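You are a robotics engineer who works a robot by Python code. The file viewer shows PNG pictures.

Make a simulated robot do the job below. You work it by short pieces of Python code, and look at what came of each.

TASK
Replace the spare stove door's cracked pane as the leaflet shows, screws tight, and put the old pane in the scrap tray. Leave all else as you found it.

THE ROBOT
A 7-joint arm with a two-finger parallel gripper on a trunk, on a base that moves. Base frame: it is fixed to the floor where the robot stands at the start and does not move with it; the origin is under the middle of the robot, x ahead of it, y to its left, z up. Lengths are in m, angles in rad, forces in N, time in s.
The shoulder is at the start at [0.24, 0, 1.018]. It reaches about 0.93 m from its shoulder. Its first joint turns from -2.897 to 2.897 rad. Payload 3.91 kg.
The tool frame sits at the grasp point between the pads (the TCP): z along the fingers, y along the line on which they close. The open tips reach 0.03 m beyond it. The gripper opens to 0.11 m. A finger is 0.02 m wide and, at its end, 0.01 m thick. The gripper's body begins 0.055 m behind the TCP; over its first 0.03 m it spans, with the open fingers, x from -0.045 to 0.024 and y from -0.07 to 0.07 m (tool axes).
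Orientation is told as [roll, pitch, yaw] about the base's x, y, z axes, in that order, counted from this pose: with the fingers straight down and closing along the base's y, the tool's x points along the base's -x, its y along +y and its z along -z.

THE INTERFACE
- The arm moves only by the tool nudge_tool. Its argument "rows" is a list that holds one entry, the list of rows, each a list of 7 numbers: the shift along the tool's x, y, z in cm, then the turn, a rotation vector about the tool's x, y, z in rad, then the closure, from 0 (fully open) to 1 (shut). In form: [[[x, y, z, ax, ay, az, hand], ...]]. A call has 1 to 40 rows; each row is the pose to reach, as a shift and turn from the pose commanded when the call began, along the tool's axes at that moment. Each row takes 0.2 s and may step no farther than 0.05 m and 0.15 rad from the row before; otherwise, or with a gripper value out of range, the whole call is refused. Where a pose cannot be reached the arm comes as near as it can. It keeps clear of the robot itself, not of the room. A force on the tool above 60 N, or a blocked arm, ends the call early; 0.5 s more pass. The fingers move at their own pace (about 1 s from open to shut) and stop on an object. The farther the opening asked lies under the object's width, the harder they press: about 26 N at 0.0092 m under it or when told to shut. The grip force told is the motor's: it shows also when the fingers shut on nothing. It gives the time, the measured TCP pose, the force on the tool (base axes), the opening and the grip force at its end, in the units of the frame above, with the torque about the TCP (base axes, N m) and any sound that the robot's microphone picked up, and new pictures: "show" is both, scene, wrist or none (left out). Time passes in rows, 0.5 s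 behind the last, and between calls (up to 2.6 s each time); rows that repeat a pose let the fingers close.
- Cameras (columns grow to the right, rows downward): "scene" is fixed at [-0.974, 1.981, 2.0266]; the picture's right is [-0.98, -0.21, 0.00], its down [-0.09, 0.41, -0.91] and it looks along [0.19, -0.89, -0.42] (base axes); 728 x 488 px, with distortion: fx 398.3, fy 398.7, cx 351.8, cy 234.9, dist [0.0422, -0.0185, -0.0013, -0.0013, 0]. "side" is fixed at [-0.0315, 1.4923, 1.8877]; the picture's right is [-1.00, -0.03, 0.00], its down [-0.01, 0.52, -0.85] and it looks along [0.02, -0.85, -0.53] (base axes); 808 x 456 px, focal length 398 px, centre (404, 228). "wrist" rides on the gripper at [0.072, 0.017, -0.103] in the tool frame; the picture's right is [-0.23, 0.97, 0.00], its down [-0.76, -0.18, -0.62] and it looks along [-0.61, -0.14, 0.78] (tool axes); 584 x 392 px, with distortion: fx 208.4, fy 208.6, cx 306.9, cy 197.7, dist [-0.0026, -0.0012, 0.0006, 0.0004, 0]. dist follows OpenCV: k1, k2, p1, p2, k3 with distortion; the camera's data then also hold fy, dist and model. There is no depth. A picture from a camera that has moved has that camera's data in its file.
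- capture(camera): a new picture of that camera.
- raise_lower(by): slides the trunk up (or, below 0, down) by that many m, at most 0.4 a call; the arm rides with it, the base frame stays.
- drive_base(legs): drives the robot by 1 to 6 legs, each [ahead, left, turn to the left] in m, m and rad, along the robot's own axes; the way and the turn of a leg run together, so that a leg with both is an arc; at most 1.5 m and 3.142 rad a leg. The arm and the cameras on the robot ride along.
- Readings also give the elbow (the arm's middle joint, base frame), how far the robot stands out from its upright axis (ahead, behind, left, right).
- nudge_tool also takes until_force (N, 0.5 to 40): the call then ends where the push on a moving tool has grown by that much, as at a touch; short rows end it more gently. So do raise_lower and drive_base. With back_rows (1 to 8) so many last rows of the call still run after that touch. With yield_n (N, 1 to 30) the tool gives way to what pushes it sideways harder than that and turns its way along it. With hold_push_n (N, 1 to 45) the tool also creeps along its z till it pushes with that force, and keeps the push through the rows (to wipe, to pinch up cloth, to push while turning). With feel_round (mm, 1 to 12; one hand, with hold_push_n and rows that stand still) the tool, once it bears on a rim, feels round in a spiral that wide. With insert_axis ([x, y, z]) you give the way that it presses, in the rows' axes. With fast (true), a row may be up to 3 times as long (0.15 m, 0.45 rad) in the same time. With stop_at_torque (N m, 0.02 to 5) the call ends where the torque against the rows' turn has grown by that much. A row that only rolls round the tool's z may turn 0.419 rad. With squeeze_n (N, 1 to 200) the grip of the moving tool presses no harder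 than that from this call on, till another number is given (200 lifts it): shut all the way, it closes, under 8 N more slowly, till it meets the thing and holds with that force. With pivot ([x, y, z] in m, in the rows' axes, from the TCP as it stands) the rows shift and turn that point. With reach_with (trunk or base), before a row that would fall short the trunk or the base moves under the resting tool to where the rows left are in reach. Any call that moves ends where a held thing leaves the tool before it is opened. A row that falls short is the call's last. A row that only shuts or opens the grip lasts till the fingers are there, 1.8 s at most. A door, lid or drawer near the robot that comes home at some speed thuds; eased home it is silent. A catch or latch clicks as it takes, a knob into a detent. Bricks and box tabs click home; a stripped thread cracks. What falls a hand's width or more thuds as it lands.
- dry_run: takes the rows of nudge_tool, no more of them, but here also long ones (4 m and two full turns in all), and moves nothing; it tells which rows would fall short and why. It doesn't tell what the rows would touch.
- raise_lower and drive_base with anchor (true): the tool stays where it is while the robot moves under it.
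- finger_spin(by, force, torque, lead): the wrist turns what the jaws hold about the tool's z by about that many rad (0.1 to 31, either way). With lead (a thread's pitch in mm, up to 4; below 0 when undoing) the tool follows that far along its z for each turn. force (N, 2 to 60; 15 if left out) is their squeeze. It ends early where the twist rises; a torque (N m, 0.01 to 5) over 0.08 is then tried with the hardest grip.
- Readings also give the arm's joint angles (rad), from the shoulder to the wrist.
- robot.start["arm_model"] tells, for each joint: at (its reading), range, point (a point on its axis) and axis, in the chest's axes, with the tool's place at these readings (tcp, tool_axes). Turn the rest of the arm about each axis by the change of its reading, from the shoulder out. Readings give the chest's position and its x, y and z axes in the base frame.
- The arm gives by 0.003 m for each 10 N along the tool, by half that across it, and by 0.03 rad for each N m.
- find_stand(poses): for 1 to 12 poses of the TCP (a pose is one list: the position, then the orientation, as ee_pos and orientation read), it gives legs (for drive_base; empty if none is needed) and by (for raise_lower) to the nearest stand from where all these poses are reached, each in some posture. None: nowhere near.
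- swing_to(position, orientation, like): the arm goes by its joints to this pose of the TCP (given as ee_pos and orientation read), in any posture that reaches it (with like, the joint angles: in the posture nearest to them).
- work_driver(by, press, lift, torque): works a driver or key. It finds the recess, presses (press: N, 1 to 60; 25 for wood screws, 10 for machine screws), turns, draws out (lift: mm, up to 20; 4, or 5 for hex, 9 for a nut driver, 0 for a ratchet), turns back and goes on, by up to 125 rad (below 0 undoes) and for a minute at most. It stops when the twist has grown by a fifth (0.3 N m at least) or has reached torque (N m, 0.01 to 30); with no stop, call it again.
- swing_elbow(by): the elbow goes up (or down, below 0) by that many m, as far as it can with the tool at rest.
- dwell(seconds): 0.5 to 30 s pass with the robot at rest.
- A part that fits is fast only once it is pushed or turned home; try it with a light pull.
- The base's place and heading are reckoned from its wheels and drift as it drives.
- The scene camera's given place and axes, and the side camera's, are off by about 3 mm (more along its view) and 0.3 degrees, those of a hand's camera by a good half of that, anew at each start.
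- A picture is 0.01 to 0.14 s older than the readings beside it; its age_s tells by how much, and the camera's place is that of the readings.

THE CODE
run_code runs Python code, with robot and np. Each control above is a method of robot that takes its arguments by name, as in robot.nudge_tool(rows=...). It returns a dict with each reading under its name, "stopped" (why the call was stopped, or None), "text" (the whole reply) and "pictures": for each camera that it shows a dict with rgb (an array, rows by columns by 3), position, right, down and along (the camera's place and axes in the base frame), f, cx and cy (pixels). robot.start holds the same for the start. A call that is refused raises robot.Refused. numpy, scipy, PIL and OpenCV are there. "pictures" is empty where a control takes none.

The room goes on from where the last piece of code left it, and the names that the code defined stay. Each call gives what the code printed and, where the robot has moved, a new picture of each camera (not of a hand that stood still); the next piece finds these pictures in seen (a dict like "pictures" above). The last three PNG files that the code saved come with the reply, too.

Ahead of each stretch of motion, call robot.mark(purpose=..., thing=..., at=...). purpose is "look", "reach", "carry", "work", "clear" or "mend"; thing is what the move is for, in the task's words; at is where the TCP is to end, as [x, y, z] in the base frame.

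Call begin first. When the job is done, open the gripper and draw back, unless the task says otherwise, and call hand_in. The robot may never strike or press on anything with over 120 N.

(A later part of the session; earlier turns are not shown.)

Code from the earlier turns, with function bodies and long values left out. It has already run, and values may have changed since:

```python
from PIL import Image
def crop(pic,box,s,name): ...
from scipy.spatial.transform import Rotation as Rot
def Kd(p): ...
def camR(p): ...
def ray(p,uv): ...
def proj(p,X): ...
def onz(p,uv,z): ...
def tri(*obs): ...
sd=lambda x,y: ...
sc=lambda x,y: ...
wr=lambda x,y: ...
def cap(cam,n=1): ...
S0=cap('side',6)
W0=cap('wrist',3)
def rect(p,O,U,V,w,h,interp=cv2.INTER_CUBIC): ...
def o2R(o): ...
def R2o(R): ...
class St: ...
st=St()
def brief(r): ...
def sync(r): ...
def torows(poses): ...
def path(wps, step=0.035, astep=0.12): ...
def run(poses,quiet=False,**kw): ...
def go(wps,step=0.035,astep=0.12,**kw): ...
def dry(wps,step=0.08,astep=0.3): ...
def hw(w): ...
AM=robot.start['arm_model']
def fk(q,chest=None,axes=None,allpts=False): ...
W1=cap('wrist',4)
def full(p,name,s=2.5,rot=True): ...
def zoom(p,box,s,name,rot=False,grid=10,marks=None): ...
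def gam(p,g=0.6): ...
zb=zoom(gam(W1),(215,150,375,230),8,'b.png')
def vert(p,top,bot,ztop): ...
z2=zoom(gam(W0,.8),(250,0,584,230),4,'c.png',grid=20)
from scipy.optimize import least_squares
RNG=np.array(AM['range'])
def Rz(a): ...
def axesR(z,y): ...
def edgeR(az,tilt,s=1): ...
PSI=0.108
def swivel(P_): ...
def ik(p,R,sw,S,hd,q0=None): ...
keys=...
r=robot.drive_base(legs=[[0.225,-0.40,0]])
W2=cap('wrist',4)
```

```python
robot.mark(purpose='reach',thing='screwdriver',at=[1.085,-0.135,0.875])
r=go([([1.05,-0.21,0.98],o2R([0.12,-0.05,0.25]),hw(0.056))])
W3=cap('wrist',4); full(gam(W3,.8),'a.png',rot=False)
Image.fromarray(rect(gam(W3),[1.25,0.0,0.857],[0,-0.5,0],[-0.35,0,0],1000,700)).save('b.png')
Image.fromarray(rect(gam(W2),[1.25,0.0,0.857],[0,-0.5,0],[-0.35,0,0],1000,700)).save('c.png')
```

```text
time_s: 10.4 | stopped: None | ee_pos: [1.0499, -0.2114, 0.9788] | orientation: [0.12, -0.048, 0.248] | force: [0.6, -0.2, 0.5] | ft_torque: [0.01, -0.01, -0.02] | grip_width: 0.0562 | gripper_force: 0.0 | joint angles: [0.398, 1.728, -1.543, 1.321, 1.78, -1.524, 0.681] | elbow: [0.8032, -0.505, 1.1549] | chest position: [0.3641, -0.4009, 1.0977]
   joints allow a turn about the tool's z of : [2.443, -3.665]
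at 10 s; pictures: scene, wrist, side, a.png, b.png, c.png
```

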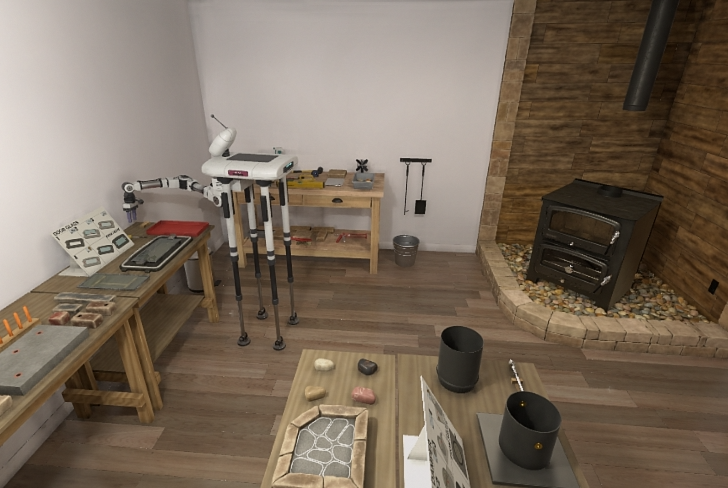

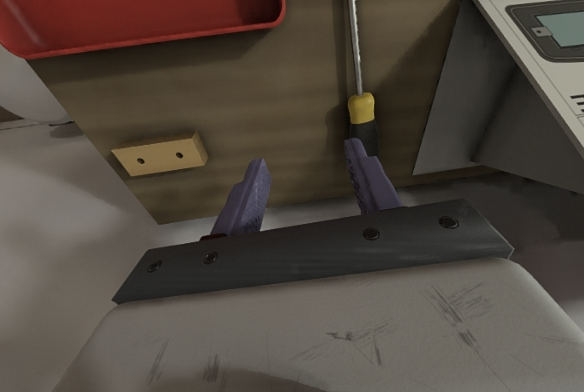

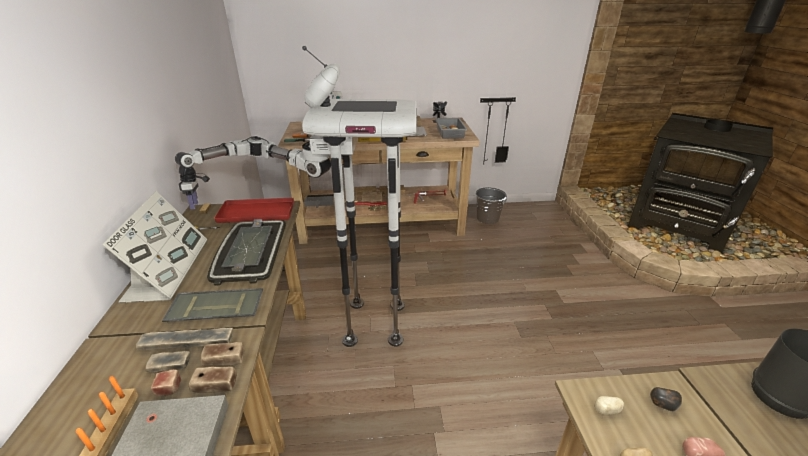

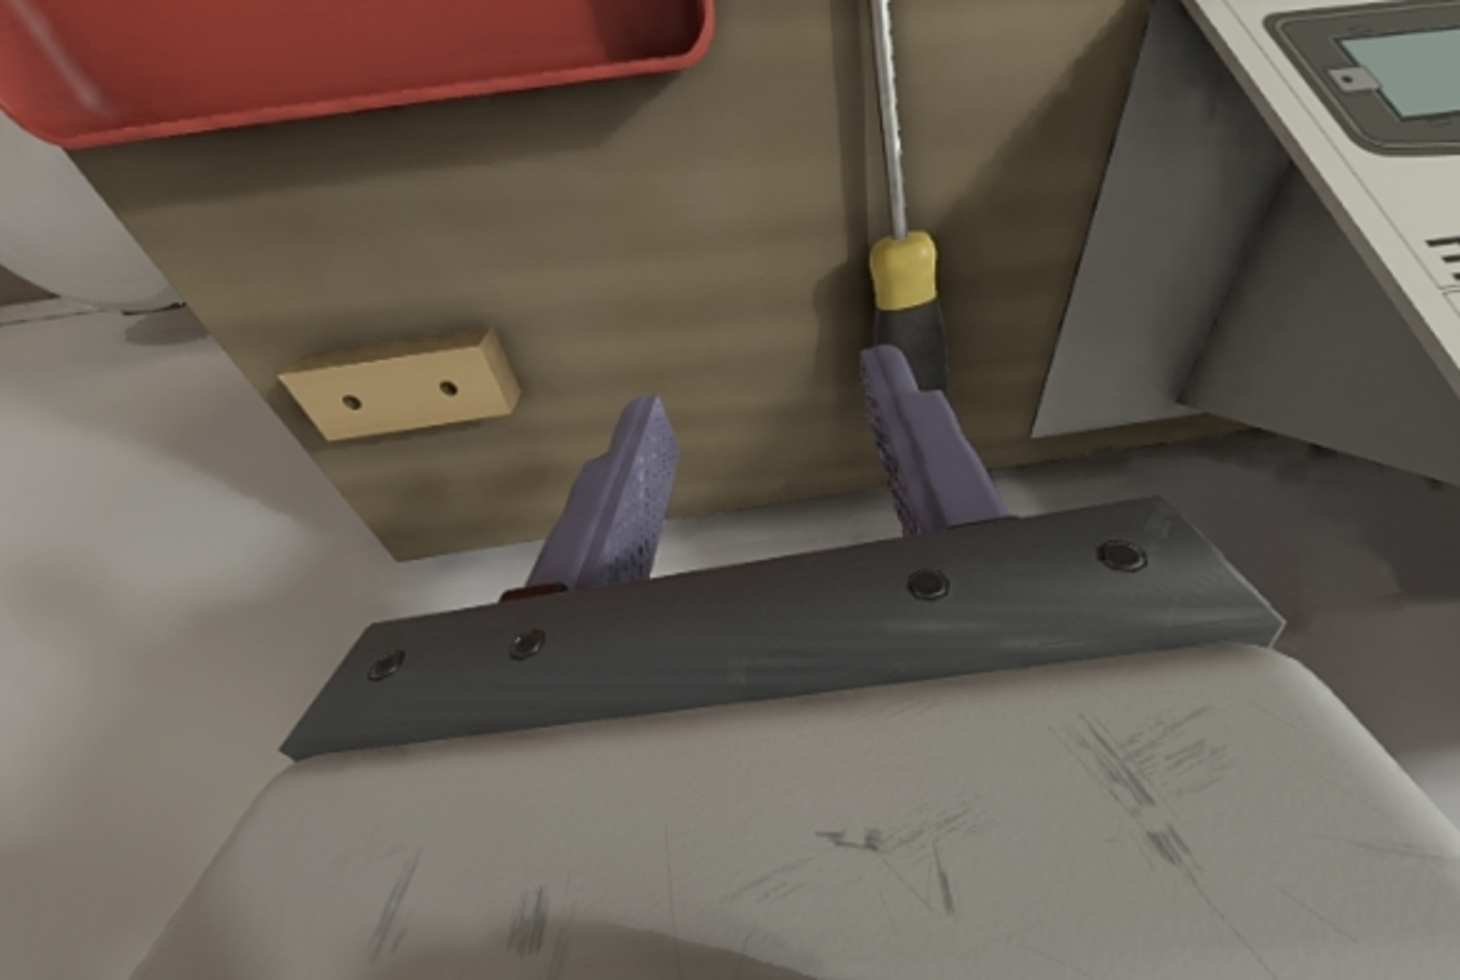

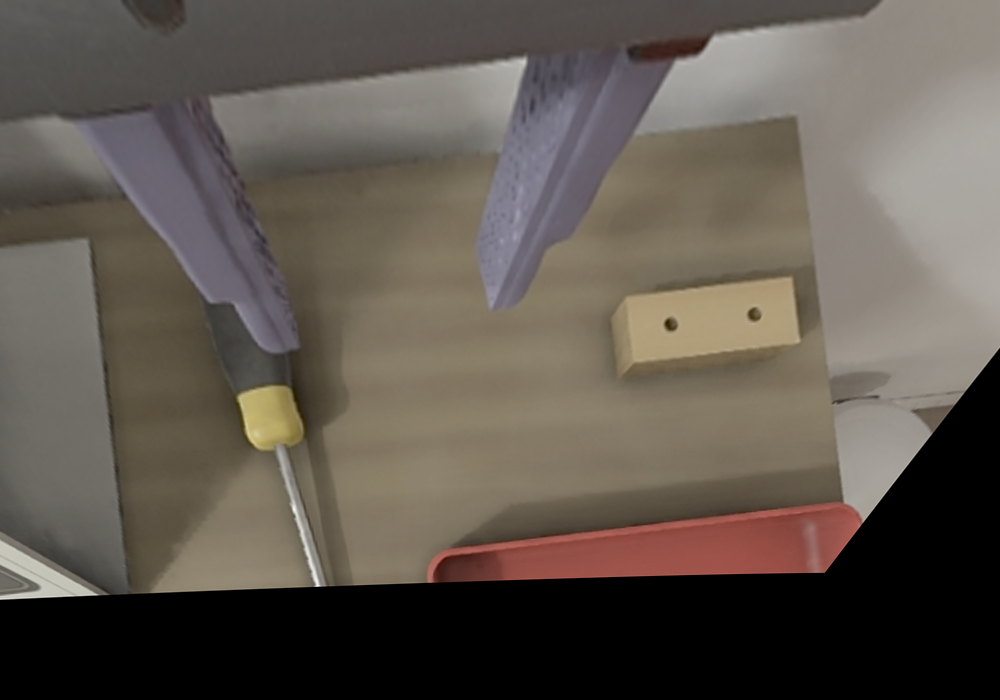

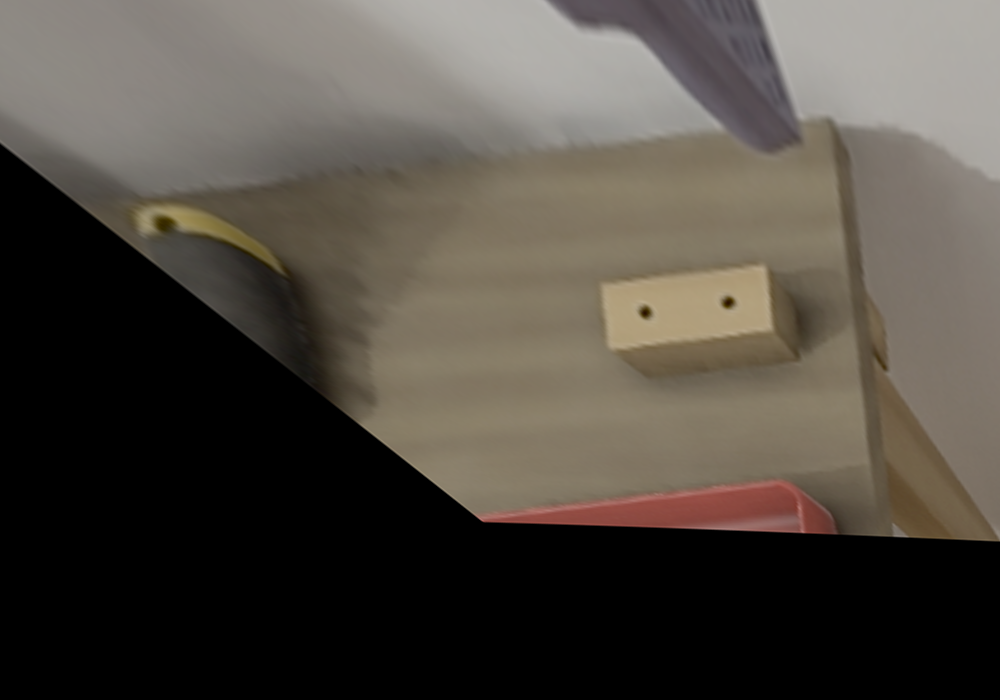

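```python
def rp(p,x,y,O=[1.25,0.0,0.857],s=0.0005): return tuple(proj(p,[O[0]-y*s,O[1]-x*s,O[2]])[0])
f25=lambda x,y:(x/2.5-.5,y/2.5-.5)
for n,a,b in [('hole1',(670.5,324),(645,312)),('hole2',(754,314.5),(728,302.5)),('tabcorner',(797,116),(831,118)),('blk NL bottom',(621,377),(648,378)),('blk NL top',(632,363),(607,349)),('blk NR top',(798,342),(773,330)),('blk FR top',(792,277),(767,265))]:
    print(n,tri((W3,rp(W3,*a)),(W2,rp(W2,*b))))
for z in (0.866,0.87): print('tray rim',onz(W3,f25(380,107),z),onz(W3,f25(70,148),z),onz(W2,rp(W2,780,481),z),onz(W2,rp(W2,500,513),z))
print('neck',onz(W3,f25(900,238),0.856),'shaft',onz(W3,f25(880,2),0.855))
# leaflet edge: intersect with vertical plane through its foot edge
a=onz(W3,f25(1032,436),0.844);b=onz(W3,f25(1155,2),0.844);print('leaflet foot',a,b)
print('leaflet corner W1',onz(W1,zb(1187,112),0.845))
def ontoolx(p,uv,x,r):
    R=o2R(r['orientation']);o,v=ray(p,uv);o=R.T@(o-r['ee_pos']);v=R.T@v;return o+v*(x-o[0])/v[0]
for uv in [(862,351),(893,345),(903,352),(918,393),(942,392),(968,445),(1007,517),(920,533),(658,395),(630,401),(608,455),(583,463),(567,510),(528,587),(580,587)]:
    print(uv,ontoolx(W3,f25(*uv),0.01,st.last))
zoom(gam(W3),(325,60,405,215),7,'a.png')
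zoom(gam(W2),(530,40,584,120),10,'b.png')
```

```text
hole1 (array([ 1.0849, -0.3314,  0.8659]), [0.0012491497187834277, 0.0012491497187832462])
hole2 (array([ 1.0893, -0.3716,  0.866 ]), [0.0012244112785076344, 0.0012244112785078107])
tabcorner (array([ 1.2047, -0.4083,  0.845 ]), [0.0006991900864388435, 0.0006991900864387012])
blk NL bottom (array([ 1.0667, -0.3148,  0.8472]), [0.0012661765264163878, 0.0012661765264161977])
blk NL top (array([ 1.0666, -0.3131,  0.8658]), [0.0016866973225681237, 0.0016866973225680767])
blk NR top (array([ 1.0763, -0.393 ,  0.8657]), [0.0012684164968404256, 0.0012684164968407633])
blk FR top (array([ 1.1076, -0.3902,  0.8657]), [0.0012627162416664877, 0.0012627162416664717])
tray rim [ 0.9868 -0.3184  0.866 ] [ 0.9978 -0.4117  0.866 ] [ 1.0047 -0.3964  0.866 ] [ 0.9893 -0.2612  0.866 ]
tray rim [ 0.9865 -0.3166  0.87  ] [ 0.9973 -0.4082  0.87  ] [ 1.0026 -0.3992  0.87  ] [ 0.9874 -0.2662  0.87  ]
neck [ 1.0277 -0.1397  0.856 ] shaft [ 0.957  -0.1597  0.855 ]
leaflet foot [ 1.1384 -0.0333  0.844 ] [ 0.9522 -0.0549  0.844 ]
leaflet corner W1 [ 0.9502 -0.0598  0.845 ]
(862, 351) [0.01   0.03   0.0311]
(893, 345) [0.01   0.0382 0.0307]
(903, 352) [0.01   0.0398 0.0253]
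(918, 393) [0.01   0.0387 0.0031]
(942, 392) [0.01   0.0436 0.0014]
(968, 445) [ 0.01    0.043  -0.0199]
(1007, 517) [ 0.01    0.0429 -0.0408]
(920, 533) [ 0.01    0.0291 -0.0412]
(658, 395) [ 0.01   -0.0285  0.0309]
(630, 401) [ 0.01   -0.0371  0.031 ]
(608, 455) [ 0.01   -0.0367  0.0032]
(583, 463) [ 0.01   -0.043   0.0017]
(567, 510) [ 0.01   -0.0413 -0.0167]
(528, 587) [ 0.01   -0.042  -0.0386]
(580, 587) [ 0.01   -0.0308 -0.0408]
at 10 s; pictures: a.png, b.png
```

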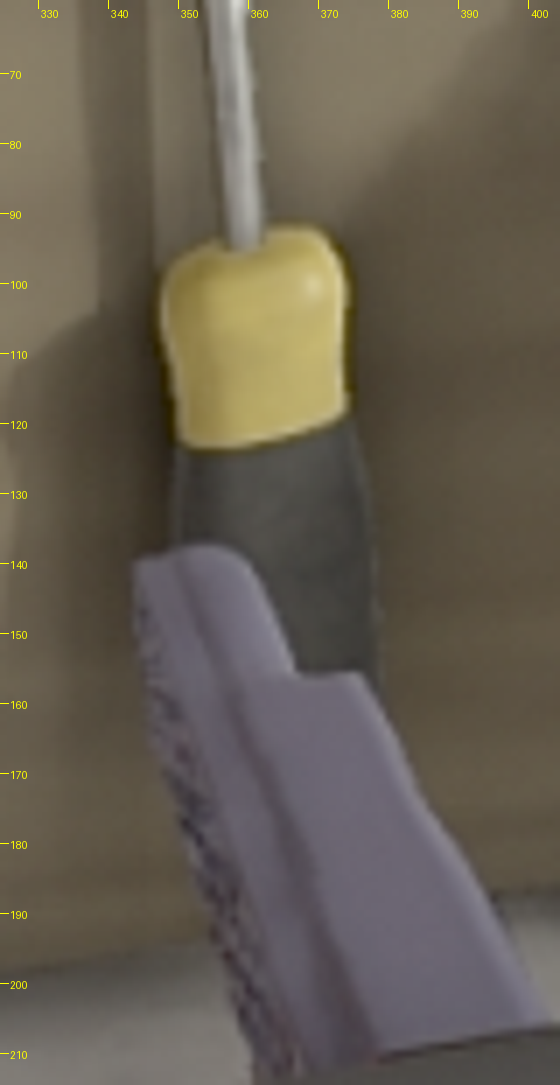

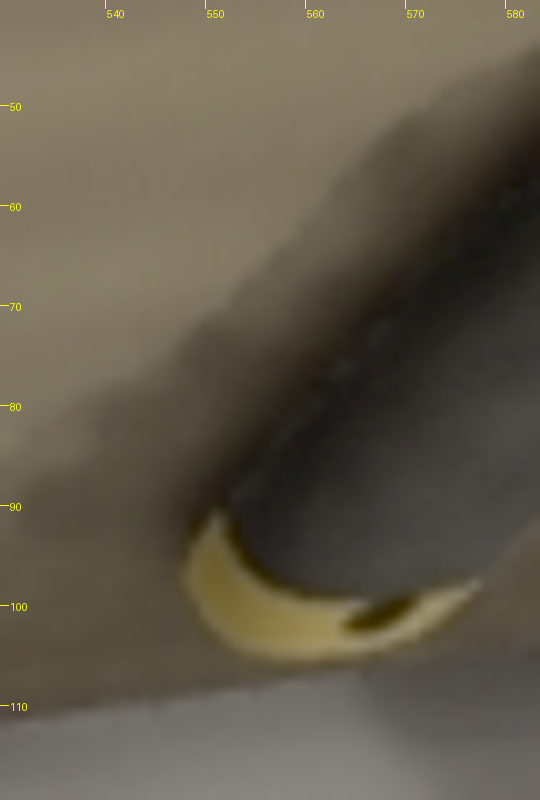

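```python
ZT=0.845
nk=onz(W3,f25(900,238),0.861); sh=onz(W3,f25(880,2),0.861); dd=(nk-sh)/np.linalg.norm(nk-sh); AZD=np.arctan2(dd[1],dd[0]); print(nk,AZD)
Rd=Rz(AZD)@o2R([0.07,0,0]); gd=nk+dd*0.055
pd=gd-Rd[:,2]*0.019
r=go([(pd-Rd[:,2]*0.055+[0,-0.012,0],Rd,None),(pd-Rd[:,2]*0.033,Rd,None)],step=0.025)
W4=cap('wrist',4); 
zoom(gam(W4),(200,0,420,230),5,'a.png',marks=proj(W4,[nk,gd,nk+dd*.11,sh]))
```

```text
[ 1.0265 -0.1416  0.861 ] 0.2806241628686177
time_s: 12.1 | stopped: None | ee_pos: [1.0816, -0.1289, 0.914] | orientation: [0.073, 0.001, 0.281] | force: [0.1, 0.5, 1.2] | ft_torque: [-0.01, 0.0, -0.01] | grip_width: 0.0562 | gripper_force: 0.0 | joint angles: [0.084, 1.641, -1.641, 0.948, 1.73, -1.518, 0.579] | elbow: [0.8264, -0.3936, 1.1214] | chest position: [0.363, -0.3996, 1.0978]
   joints allow a turn about the tool's z of : [2.443, -3.491]
at 12 s; pictures: scene, wrist, side, a.png
```

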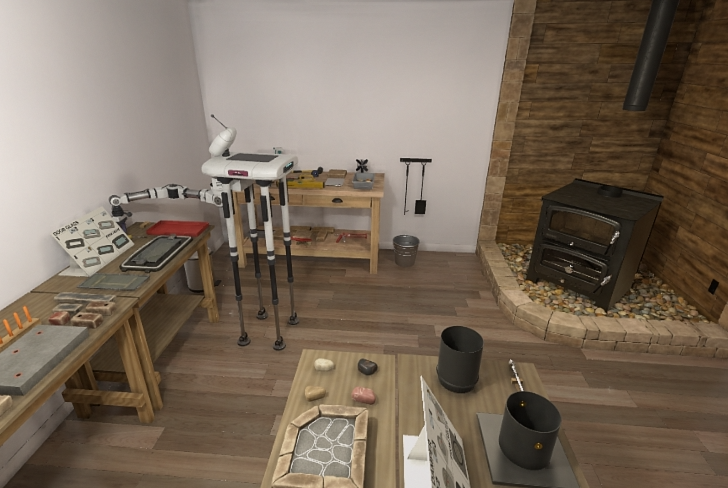

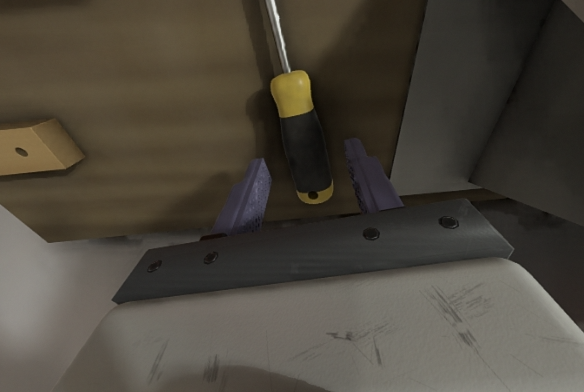

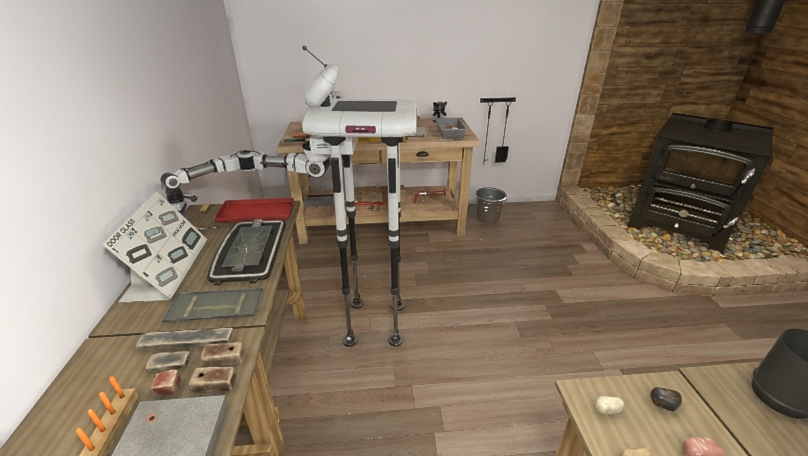

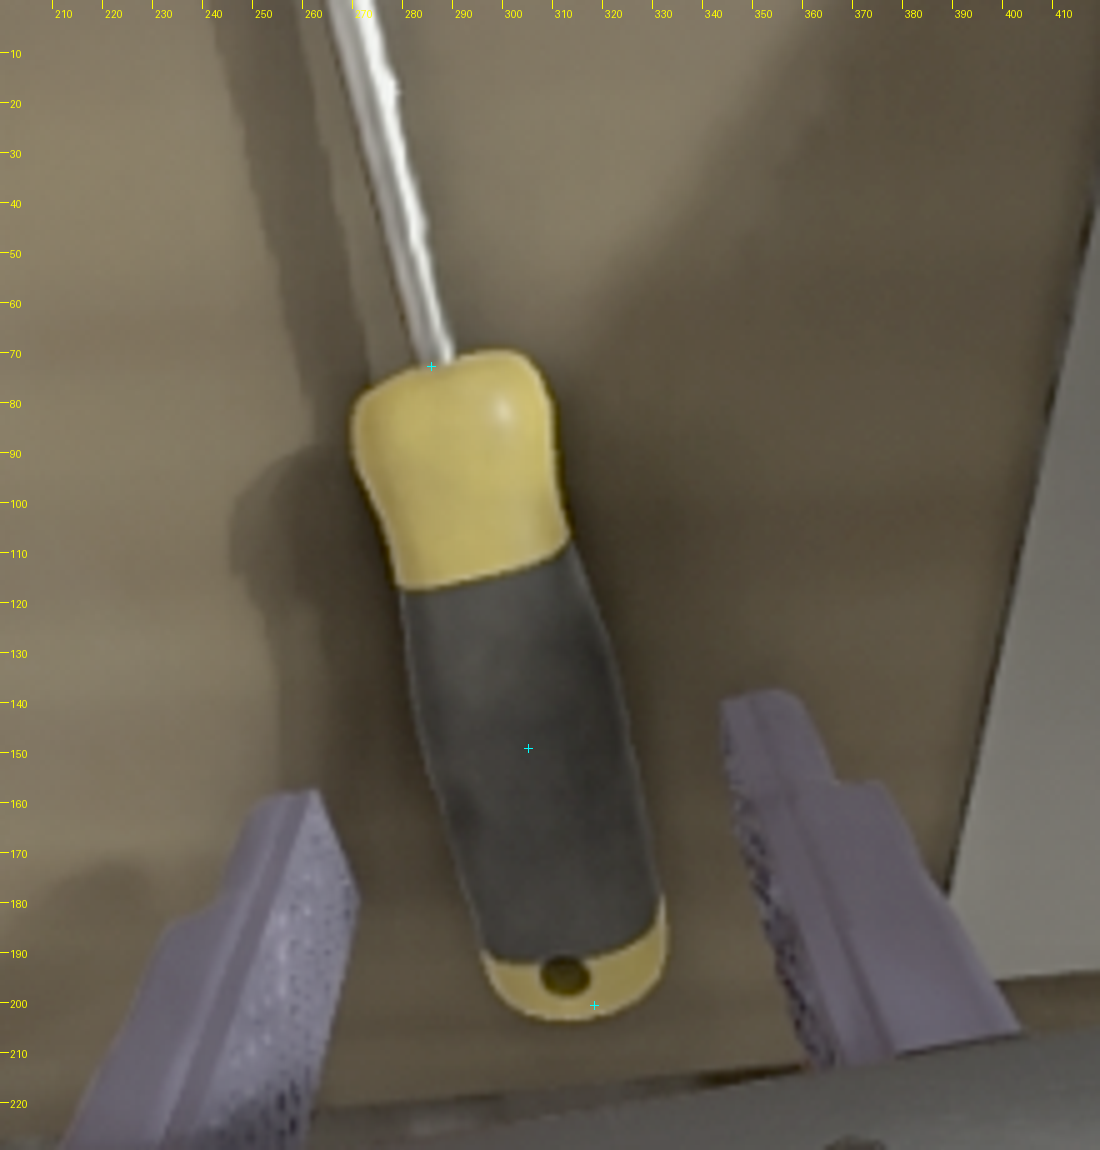

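```python
pd=pd+[0,-0.001,0]
r=go([(pd,Rd,None)],step=0.012,until_force=6)
if not r['stopped']:
    r=go([(None,None,1.0)])
DRV_HOME=(st.p.copy(),st.R.copy())
```

```text
time_s: 13.7 | stopped: None | ee_pos: [1.0799, -0.1287, 0.8827] | orientation: [0.067, 0.003, 0.282] | force: [0.5, 0.2, 5.5] | ft_torque: [-0.15, -0.08, 0.0] | grip_width: 0.0561 | gripper_force: 0.0 | joint angles: [0.082, 1.593, -1.649, 0.948, 1.693, -1.484, 0.581] | elbow: [0.8287, -0.3948, 1.1031] | chest position: [0.3627, -0.3997, 1.0978]
   joints allow a turn about the tool's z of : [2.443, -3.491]
time_s: 14.9 | stopped: None | ee_pos: [1.0819, -0.1283, 0.8812] | orientation: [0.063, -0.002, 0.279] | force: [1.2, -2.5, 3.8] | ft_torque: [-0.1, -0.01, -0.01] | grip_width: 0.0328 | gripper_force: 26.0 | joint angles: [0.082, 1.592, -1.649, 0.951, 1.688, -1.482, 0.585] | elbow: [0.8263, -0.393, 1.102] | chest position: [0.3628, -0.3998, 1.0977]
   mean force : [0.33, -1.54, 4.44]
   joints allow a turn about the tool's z of : [2.443, -3.491]
at 15 s; pictures: scene, wrist, side
```

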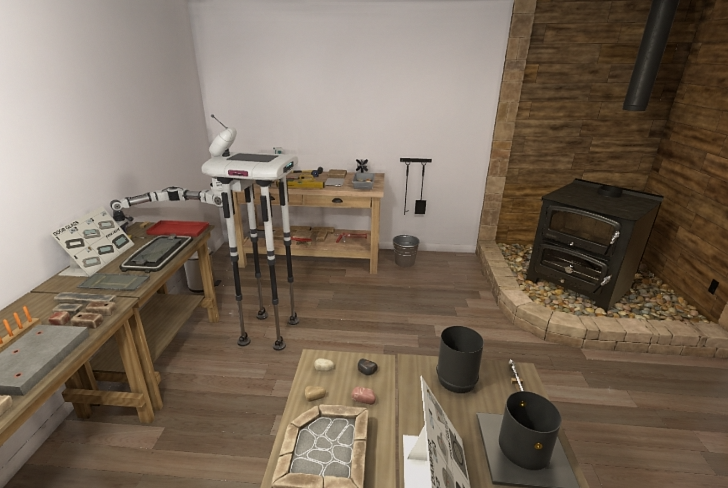

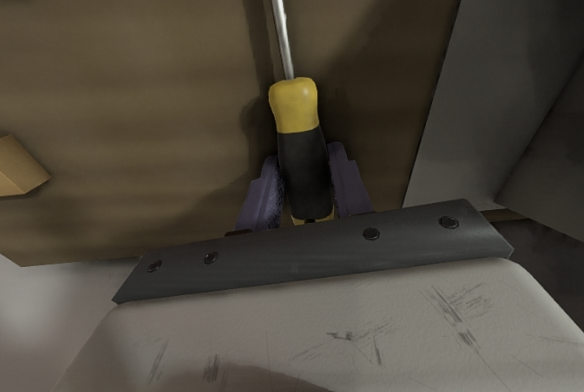

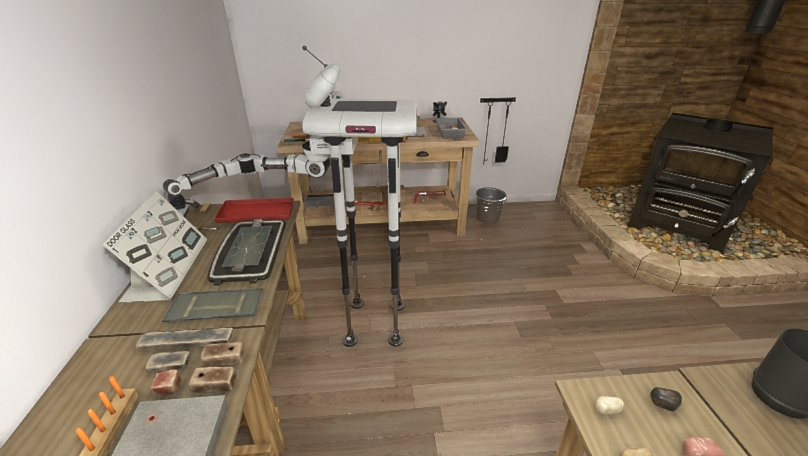

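```python
ZT=0.848; PSI=0.117
Rp=Rz(PSI-np.pi/2)@o2R([0.063,0,0])
robot.mark(purpose='carry',thing='screwdriver',at=[1.039,-0.405,0.883])
r=go([(st.p+[0,-0.015,0.045],None,None),([1.039,-0.405,0.925],Rp,None)],step=0.03,astep=0.14)
W5=cap('wrist',3)
Image.fromarray(rect(gam(W5),[1.15,-0.25,0.868],[0,-0.25,0],[-0.2,0,0],1000,800)).save('a.png')
```

```text
time_s: 16.3 | stopped: stopped in row 6: the held thing left the tool; the commanded pose is now the measured one | ee_pos: [1.0718, -0.2052, 0.9255] | orientation: [0.069, -0.001, -0.125] | force: [-0.9, -0.4, -0.4] | ft_torque: [0.01, 0.01, -0.04] | grip_width: 0.0058 | gripper_force: 0.0 | joint angles: [0.314, 1.672, -1.625, 1.208, 1.719, -1.497, 1.018] | elbow: [0.8153, -0.4775, 1.1286] | chest position: [0.3648, -0.4009, 1.0965]
   joints allow a turn about the tool's z of : [1.92, -4.014]
   stopped in row 6 : the held thing left the tool; the commanded pose is now the measured one
at 16 s; pictures: scene, wrist, side, a.png
```

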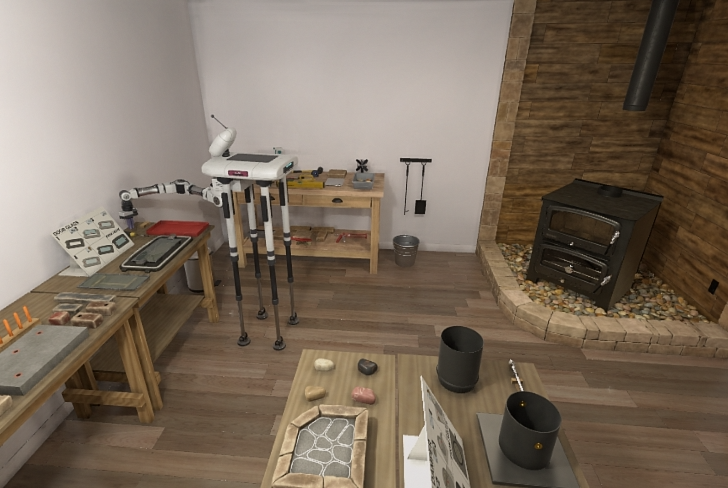

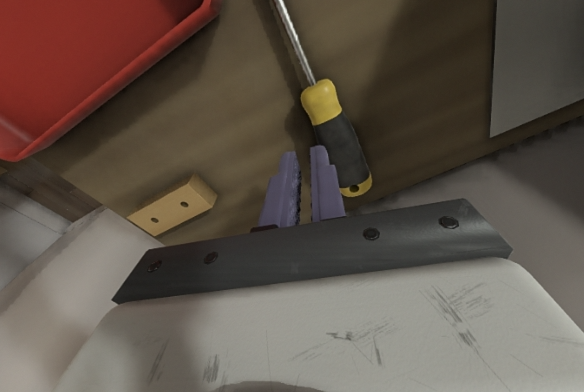

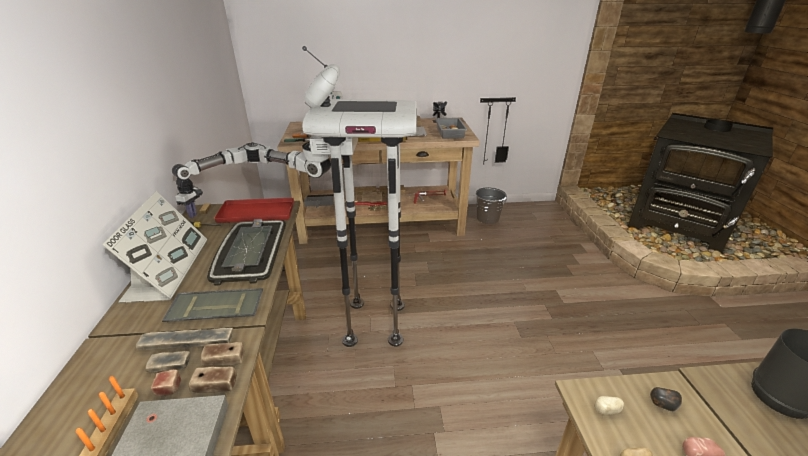

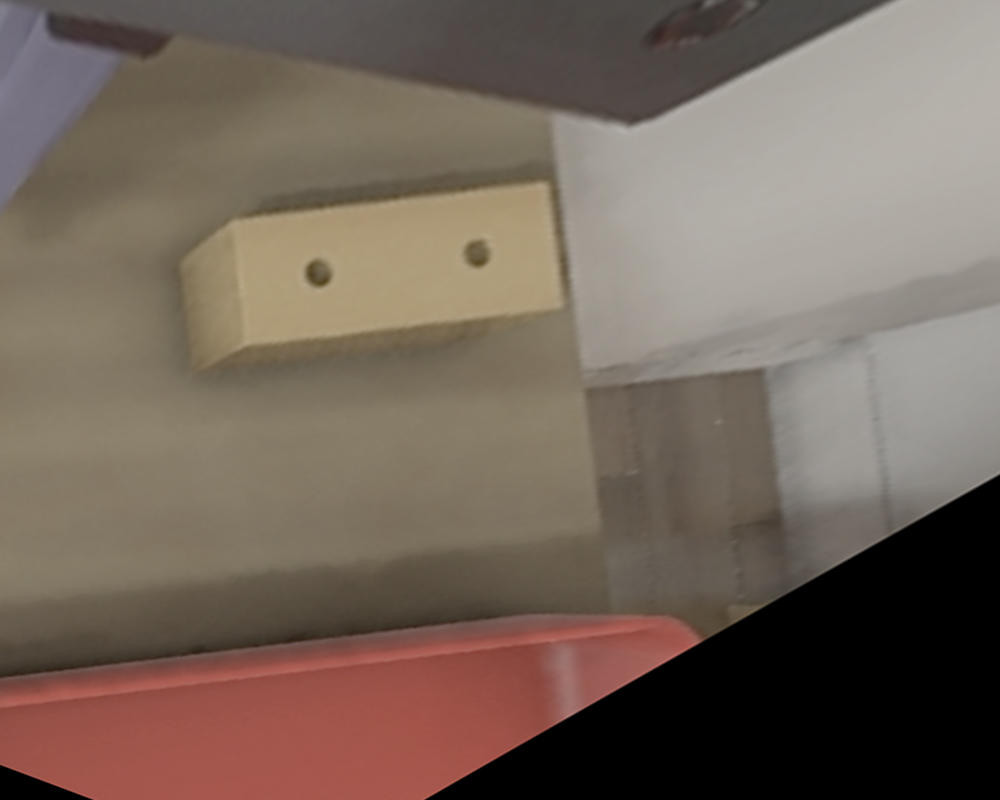

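```python
print(st.last['text'])
def mkcam(p,o,ref=None):
    R=o2R(o); q=dict(W5); q['position']=np.array(p)+R@CAMP; q['right'],q['down'],q['along']=(R@CAMR.T).T; return q
Rl=o2R(st.last['orientation']); CAMP=Rl.T@(W5['position']-st.last['ee_pos']); CAMR=camR(W5)@Rl; print(CAMP,CAMR)
Wg=mkcam([1.0819, -0.1283, 0.8812],[0.063, -0.002, 0.279])
print('neck',tri((W3,(359.6,94.6)),(W4,(286.5,72))),tri((W3,(359.6,94.6)),(Wg,(290.5,78))))
print('hole',tri((W2,(567.3,100.8)),(W4,(312.6,194.5))))
print('blk hole',tri((W3,rp(W3,670.5,324)),(W4,(21.5,152)),(W5,tuple(proj(W5,[1.15-272*.00025,-.25-318*.00025,.868])[0]))))
Image.fromarray(rect(gam(W5,.5),[1.2,-0.05,0.863],[0,-0.2,0],[-0.25,0,0],800,1000)).save('a.png')
Image.fromarray(rect(gam(W4,.5),[1.2,-0.05,0.863],[0,-0.2,0],[-0.25,0,0],800,1000)).save('b.png')
```

```text
time_s: 16.3
ee_pos: [1.0718, -0.2052, 0.9255]
orientation: [0.069, -0.001, -0.125]
force: [-0.9, -0.4, -0.4]
ft_torque: [0.01, 0.01, -0.04]
grip_width: 0.0058
gripper_force: 0.0
joint angles: [0.314, 1.672, -1.625, 1.208, 1.719, -1.497, 1.018]
elbow: [0.8153, -0.4775, 1.1286]
joints allow a turn about the tool's z of: [1.92, -4.014]
trunk travel left (down, up): [-0.611, 0.072]
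robot x, y, heading: [0.2229, -0.4024, 0.006]
stands out: [0.897, 0.34, 0.34, 0.34]
chest position: [0.3648, -0.4009, 1.0965]
chest axes: [[1.0, 0.0028, 0.0001], [-0.0028, 1.0, 0.0003], [-0.0001, -0.0003, 1.0]]
stopped in row 6: the held thing left the tool; the commanded pose is now the measured one
[ 0.0734  0.0177 -0.1026] [[-0.2278  0.9737 -0.    ]
 [-0.7607 -0.1781 -0.6242]
 [-0.6078 -0.1421  0.7813]]
neck (array([ 1.0263, -0.1411,  0.8603]), [0.00026092165297916456, 0.0002609216529791316]) (array([ 1.0275, -0.138 ,  0.8523]), [0.0009030344866033709, 0.0009030344866033911])
hole (array([ 1.1166, -0.1194,  0.875 ]), [0.001761367539976228, 0.0017613675399758538])
blk hole (array([ 1.0819, -0.3296,  0.8682]), [0.0003567764798998859, 0.00035047669083265205, 0.00017974402816716602])
at 16 s; pictures: a.png, b.png
```

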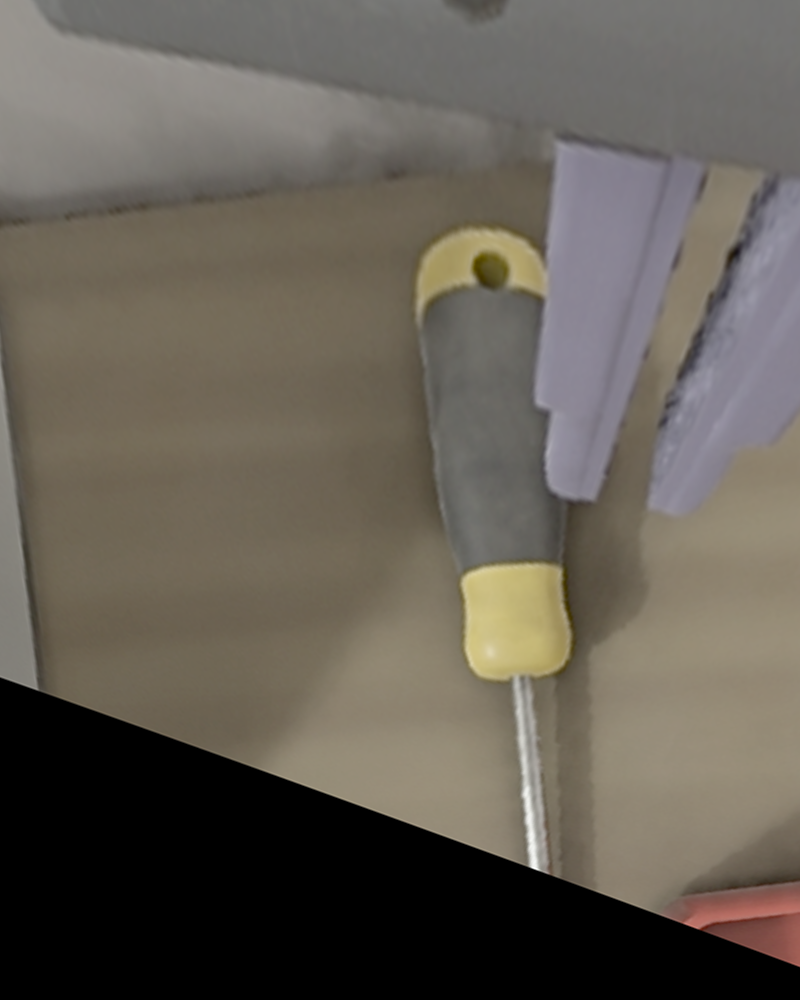

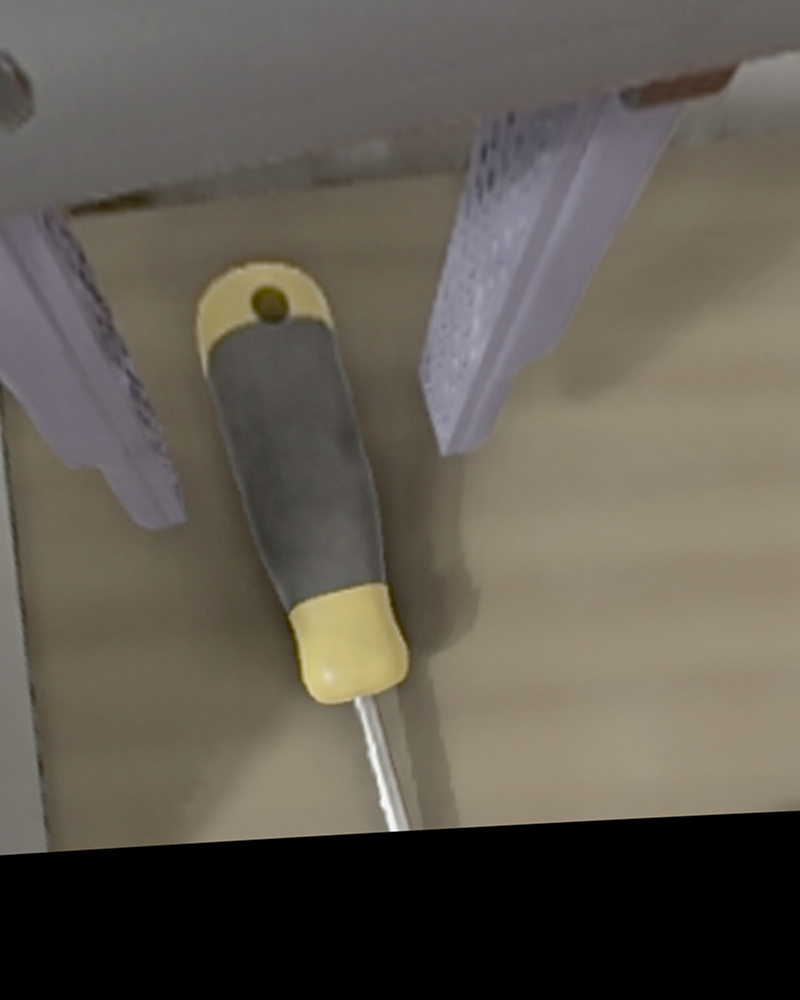

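```python
a=np.array([1.2-677*.00025,-.05-523*.00025,0.863]); b=np.array([1.2-870*.00025,-.05-540*.00025,0.863]); e=np.array([1.2-228*.00025,-.05-480*.00025,0.863])
dd=(e-b)/np.linalg.norm(e-b); az=np.arctan2(dd[1],dd[0]); print(az)
Rd2=Rz(az)@o2R([0.05,0,0]); pd2=a+dd*0.048; pd2[2]=0.8825; pd2[1]-=0.001
robot.mark(purpose='mend',thing='screwdriver',at=list(pd2))
r=go([(pd2+[0,-0.002,0.04],Rd2,hw(0.052),0.015),(pd2+[0,0,0.03],None,None,0.005),(pd2,None,None,0.012),(None,None,None),(None,None,1.0)])
Wa=cap('wrist',2)
r=go([(pd2+[0,0,0.004],None,None,0.001)])
Wb=cap('wrist',2)
zoom(gam(Wa,.5),(200,0,420,240),4,'a.png');zoom(gam(Wb,.5),(200,0,420,240),4,'b.png')
```

```text
0.09318726176887915
time_s: 19.1 | stopped: None | ee_pos: [1.0785, -0.1768, 0.8818] | orientation: [0.052, -0.002, 0.091] | force: [-0.1, -0.4, 0.8] | ft_torque: [-0.01, 0.0, -0.01] | grip_width: 0.0323 | gripper_force: 25.8 | joint angles: [0.218, 1.625, -1.67, 1.101, 1.7, -1.468, 0.787] | elbow: [0.8242, -0.4429, 1.1051] | chest position: [0.3646, -0.4012, 1.091]
   mean force : [-0.05, -0.04, -0.08]
   joints allow a turn about the tool's z of : [2.269, -3.665]
time_s: 20.3 | stopped: None | ee_pos: [1.0789, -0.1766, 0.8859] | orientation: [0.052, -0.002, 0.091] | force: [-0.2, -0.6, -0.5] | ft_torque: [-0.01, -0.03, -0.01] | grip_width: 0.0323 | gripper_force: 25.9 | joint angles: [0.218, 1.628, -1.665, 1.101, 1.7, -1.473, 0.789] | elbow: [0.8238, -0.4407, 1.1101] | chest position: [0.3647, -0.4012, 1.091]
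   joints allow a turn about the tool's z of : [2.269, -3.665]
at 20 s; pictures: scene, wrist, side, a.png, b.png
```

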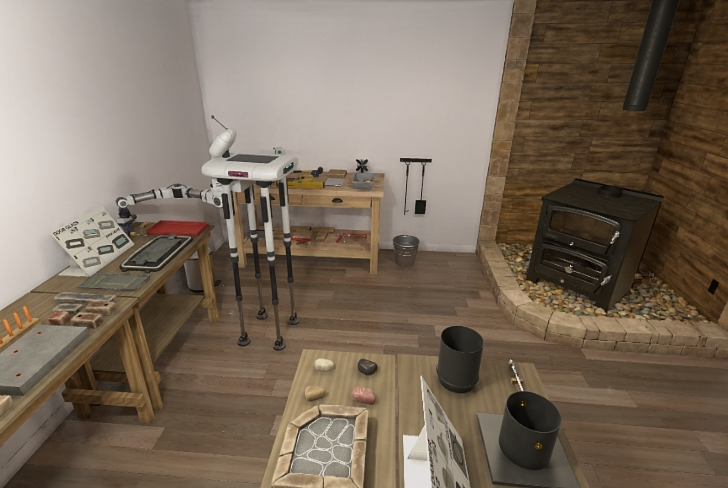

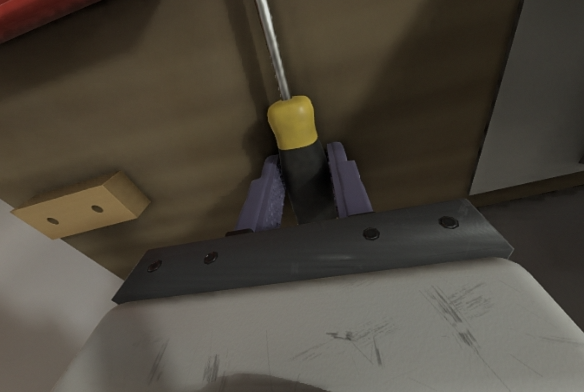

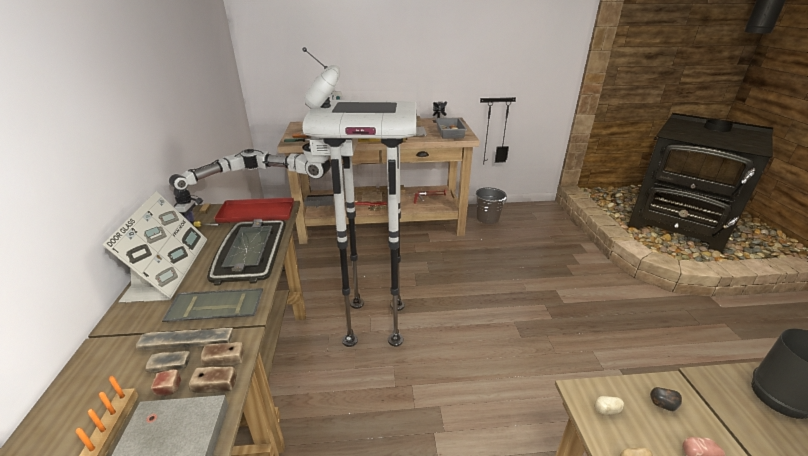

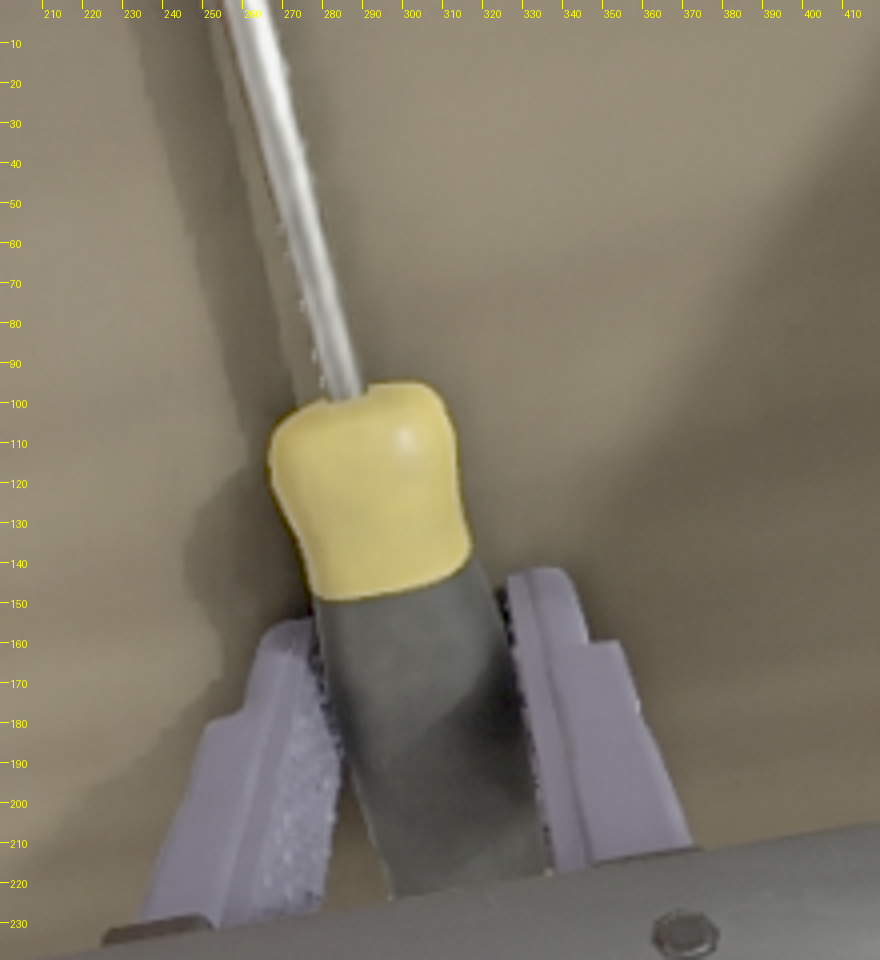

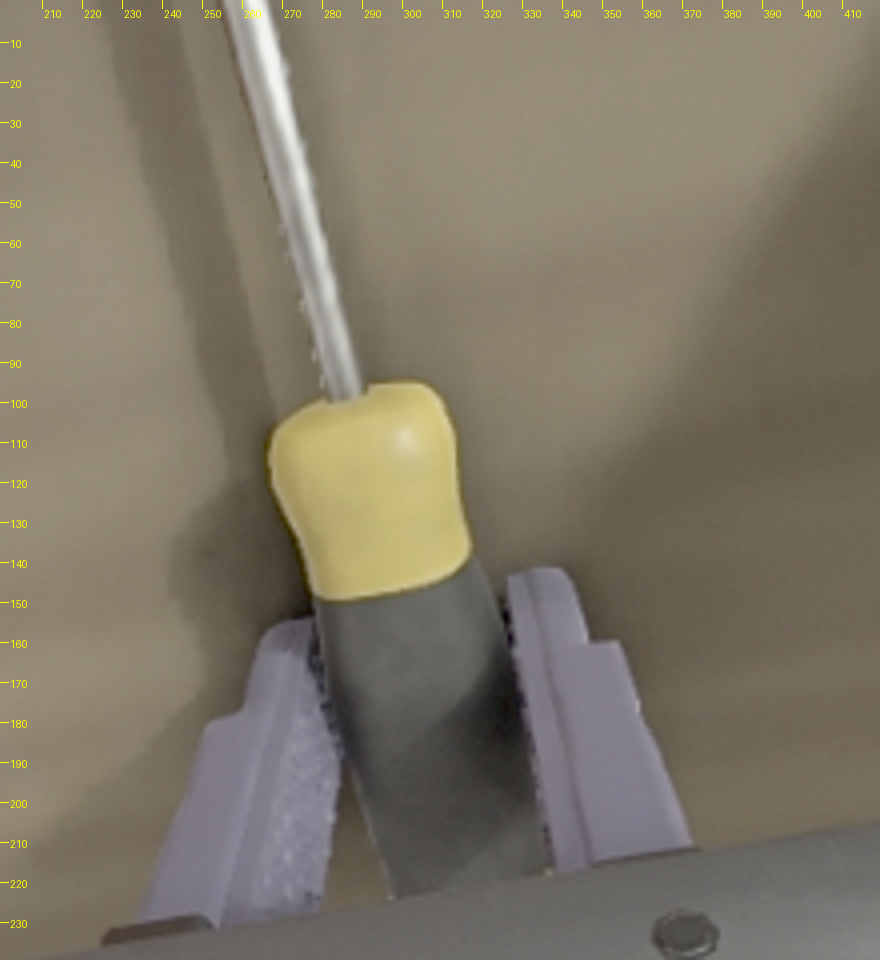

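```python
Rp=Rz(PSI-np.pi/2)@o2R([0.05,0,0])
robot.mark(purpose='carry',thing='screwdriver',at=[1.036,-0.392,0.883])
r=go([(st.p+[0,-0.004,0.028],None,None,0.01),([1.036,-0.392,0.913],Rp,None)],step=0.015,astep=0.08)
W6=cap('wrist',3)
Image.fromarray(rect(gam(W6),[1.15,-0.25,0.868],[0,-0.25,0],[-0.2,0,0],1000,800)).save('a.png')
zoom(gam(W6,.5),(200,0,420,240),4,'b.png')
```

```text
time_s: 25.4 | stopped: None | ee_pos: [1.0356, -0.3925, 0.9114] | orientation: [0.054, 0.004, -1.455] | force: [0.3, 0.0, -1.7] | ft_torque: [-0.02, -0.01, 0.01] | grip_width: 0.0323 | gripper_force: 25.5 | joint angles: [0.764, 1.761, -1.702, 1.56, 1.735, -1.401, 2.234] | elbow: [0.7432, -0.6197, 1.1543] | chest position: [0.3648, -0.4011, 1.0912]
   joints allow a turn about the tool's z of : [0.698, -5.236]
at 25 s; pictures: scene, wrist, side, a.png, b.png
```

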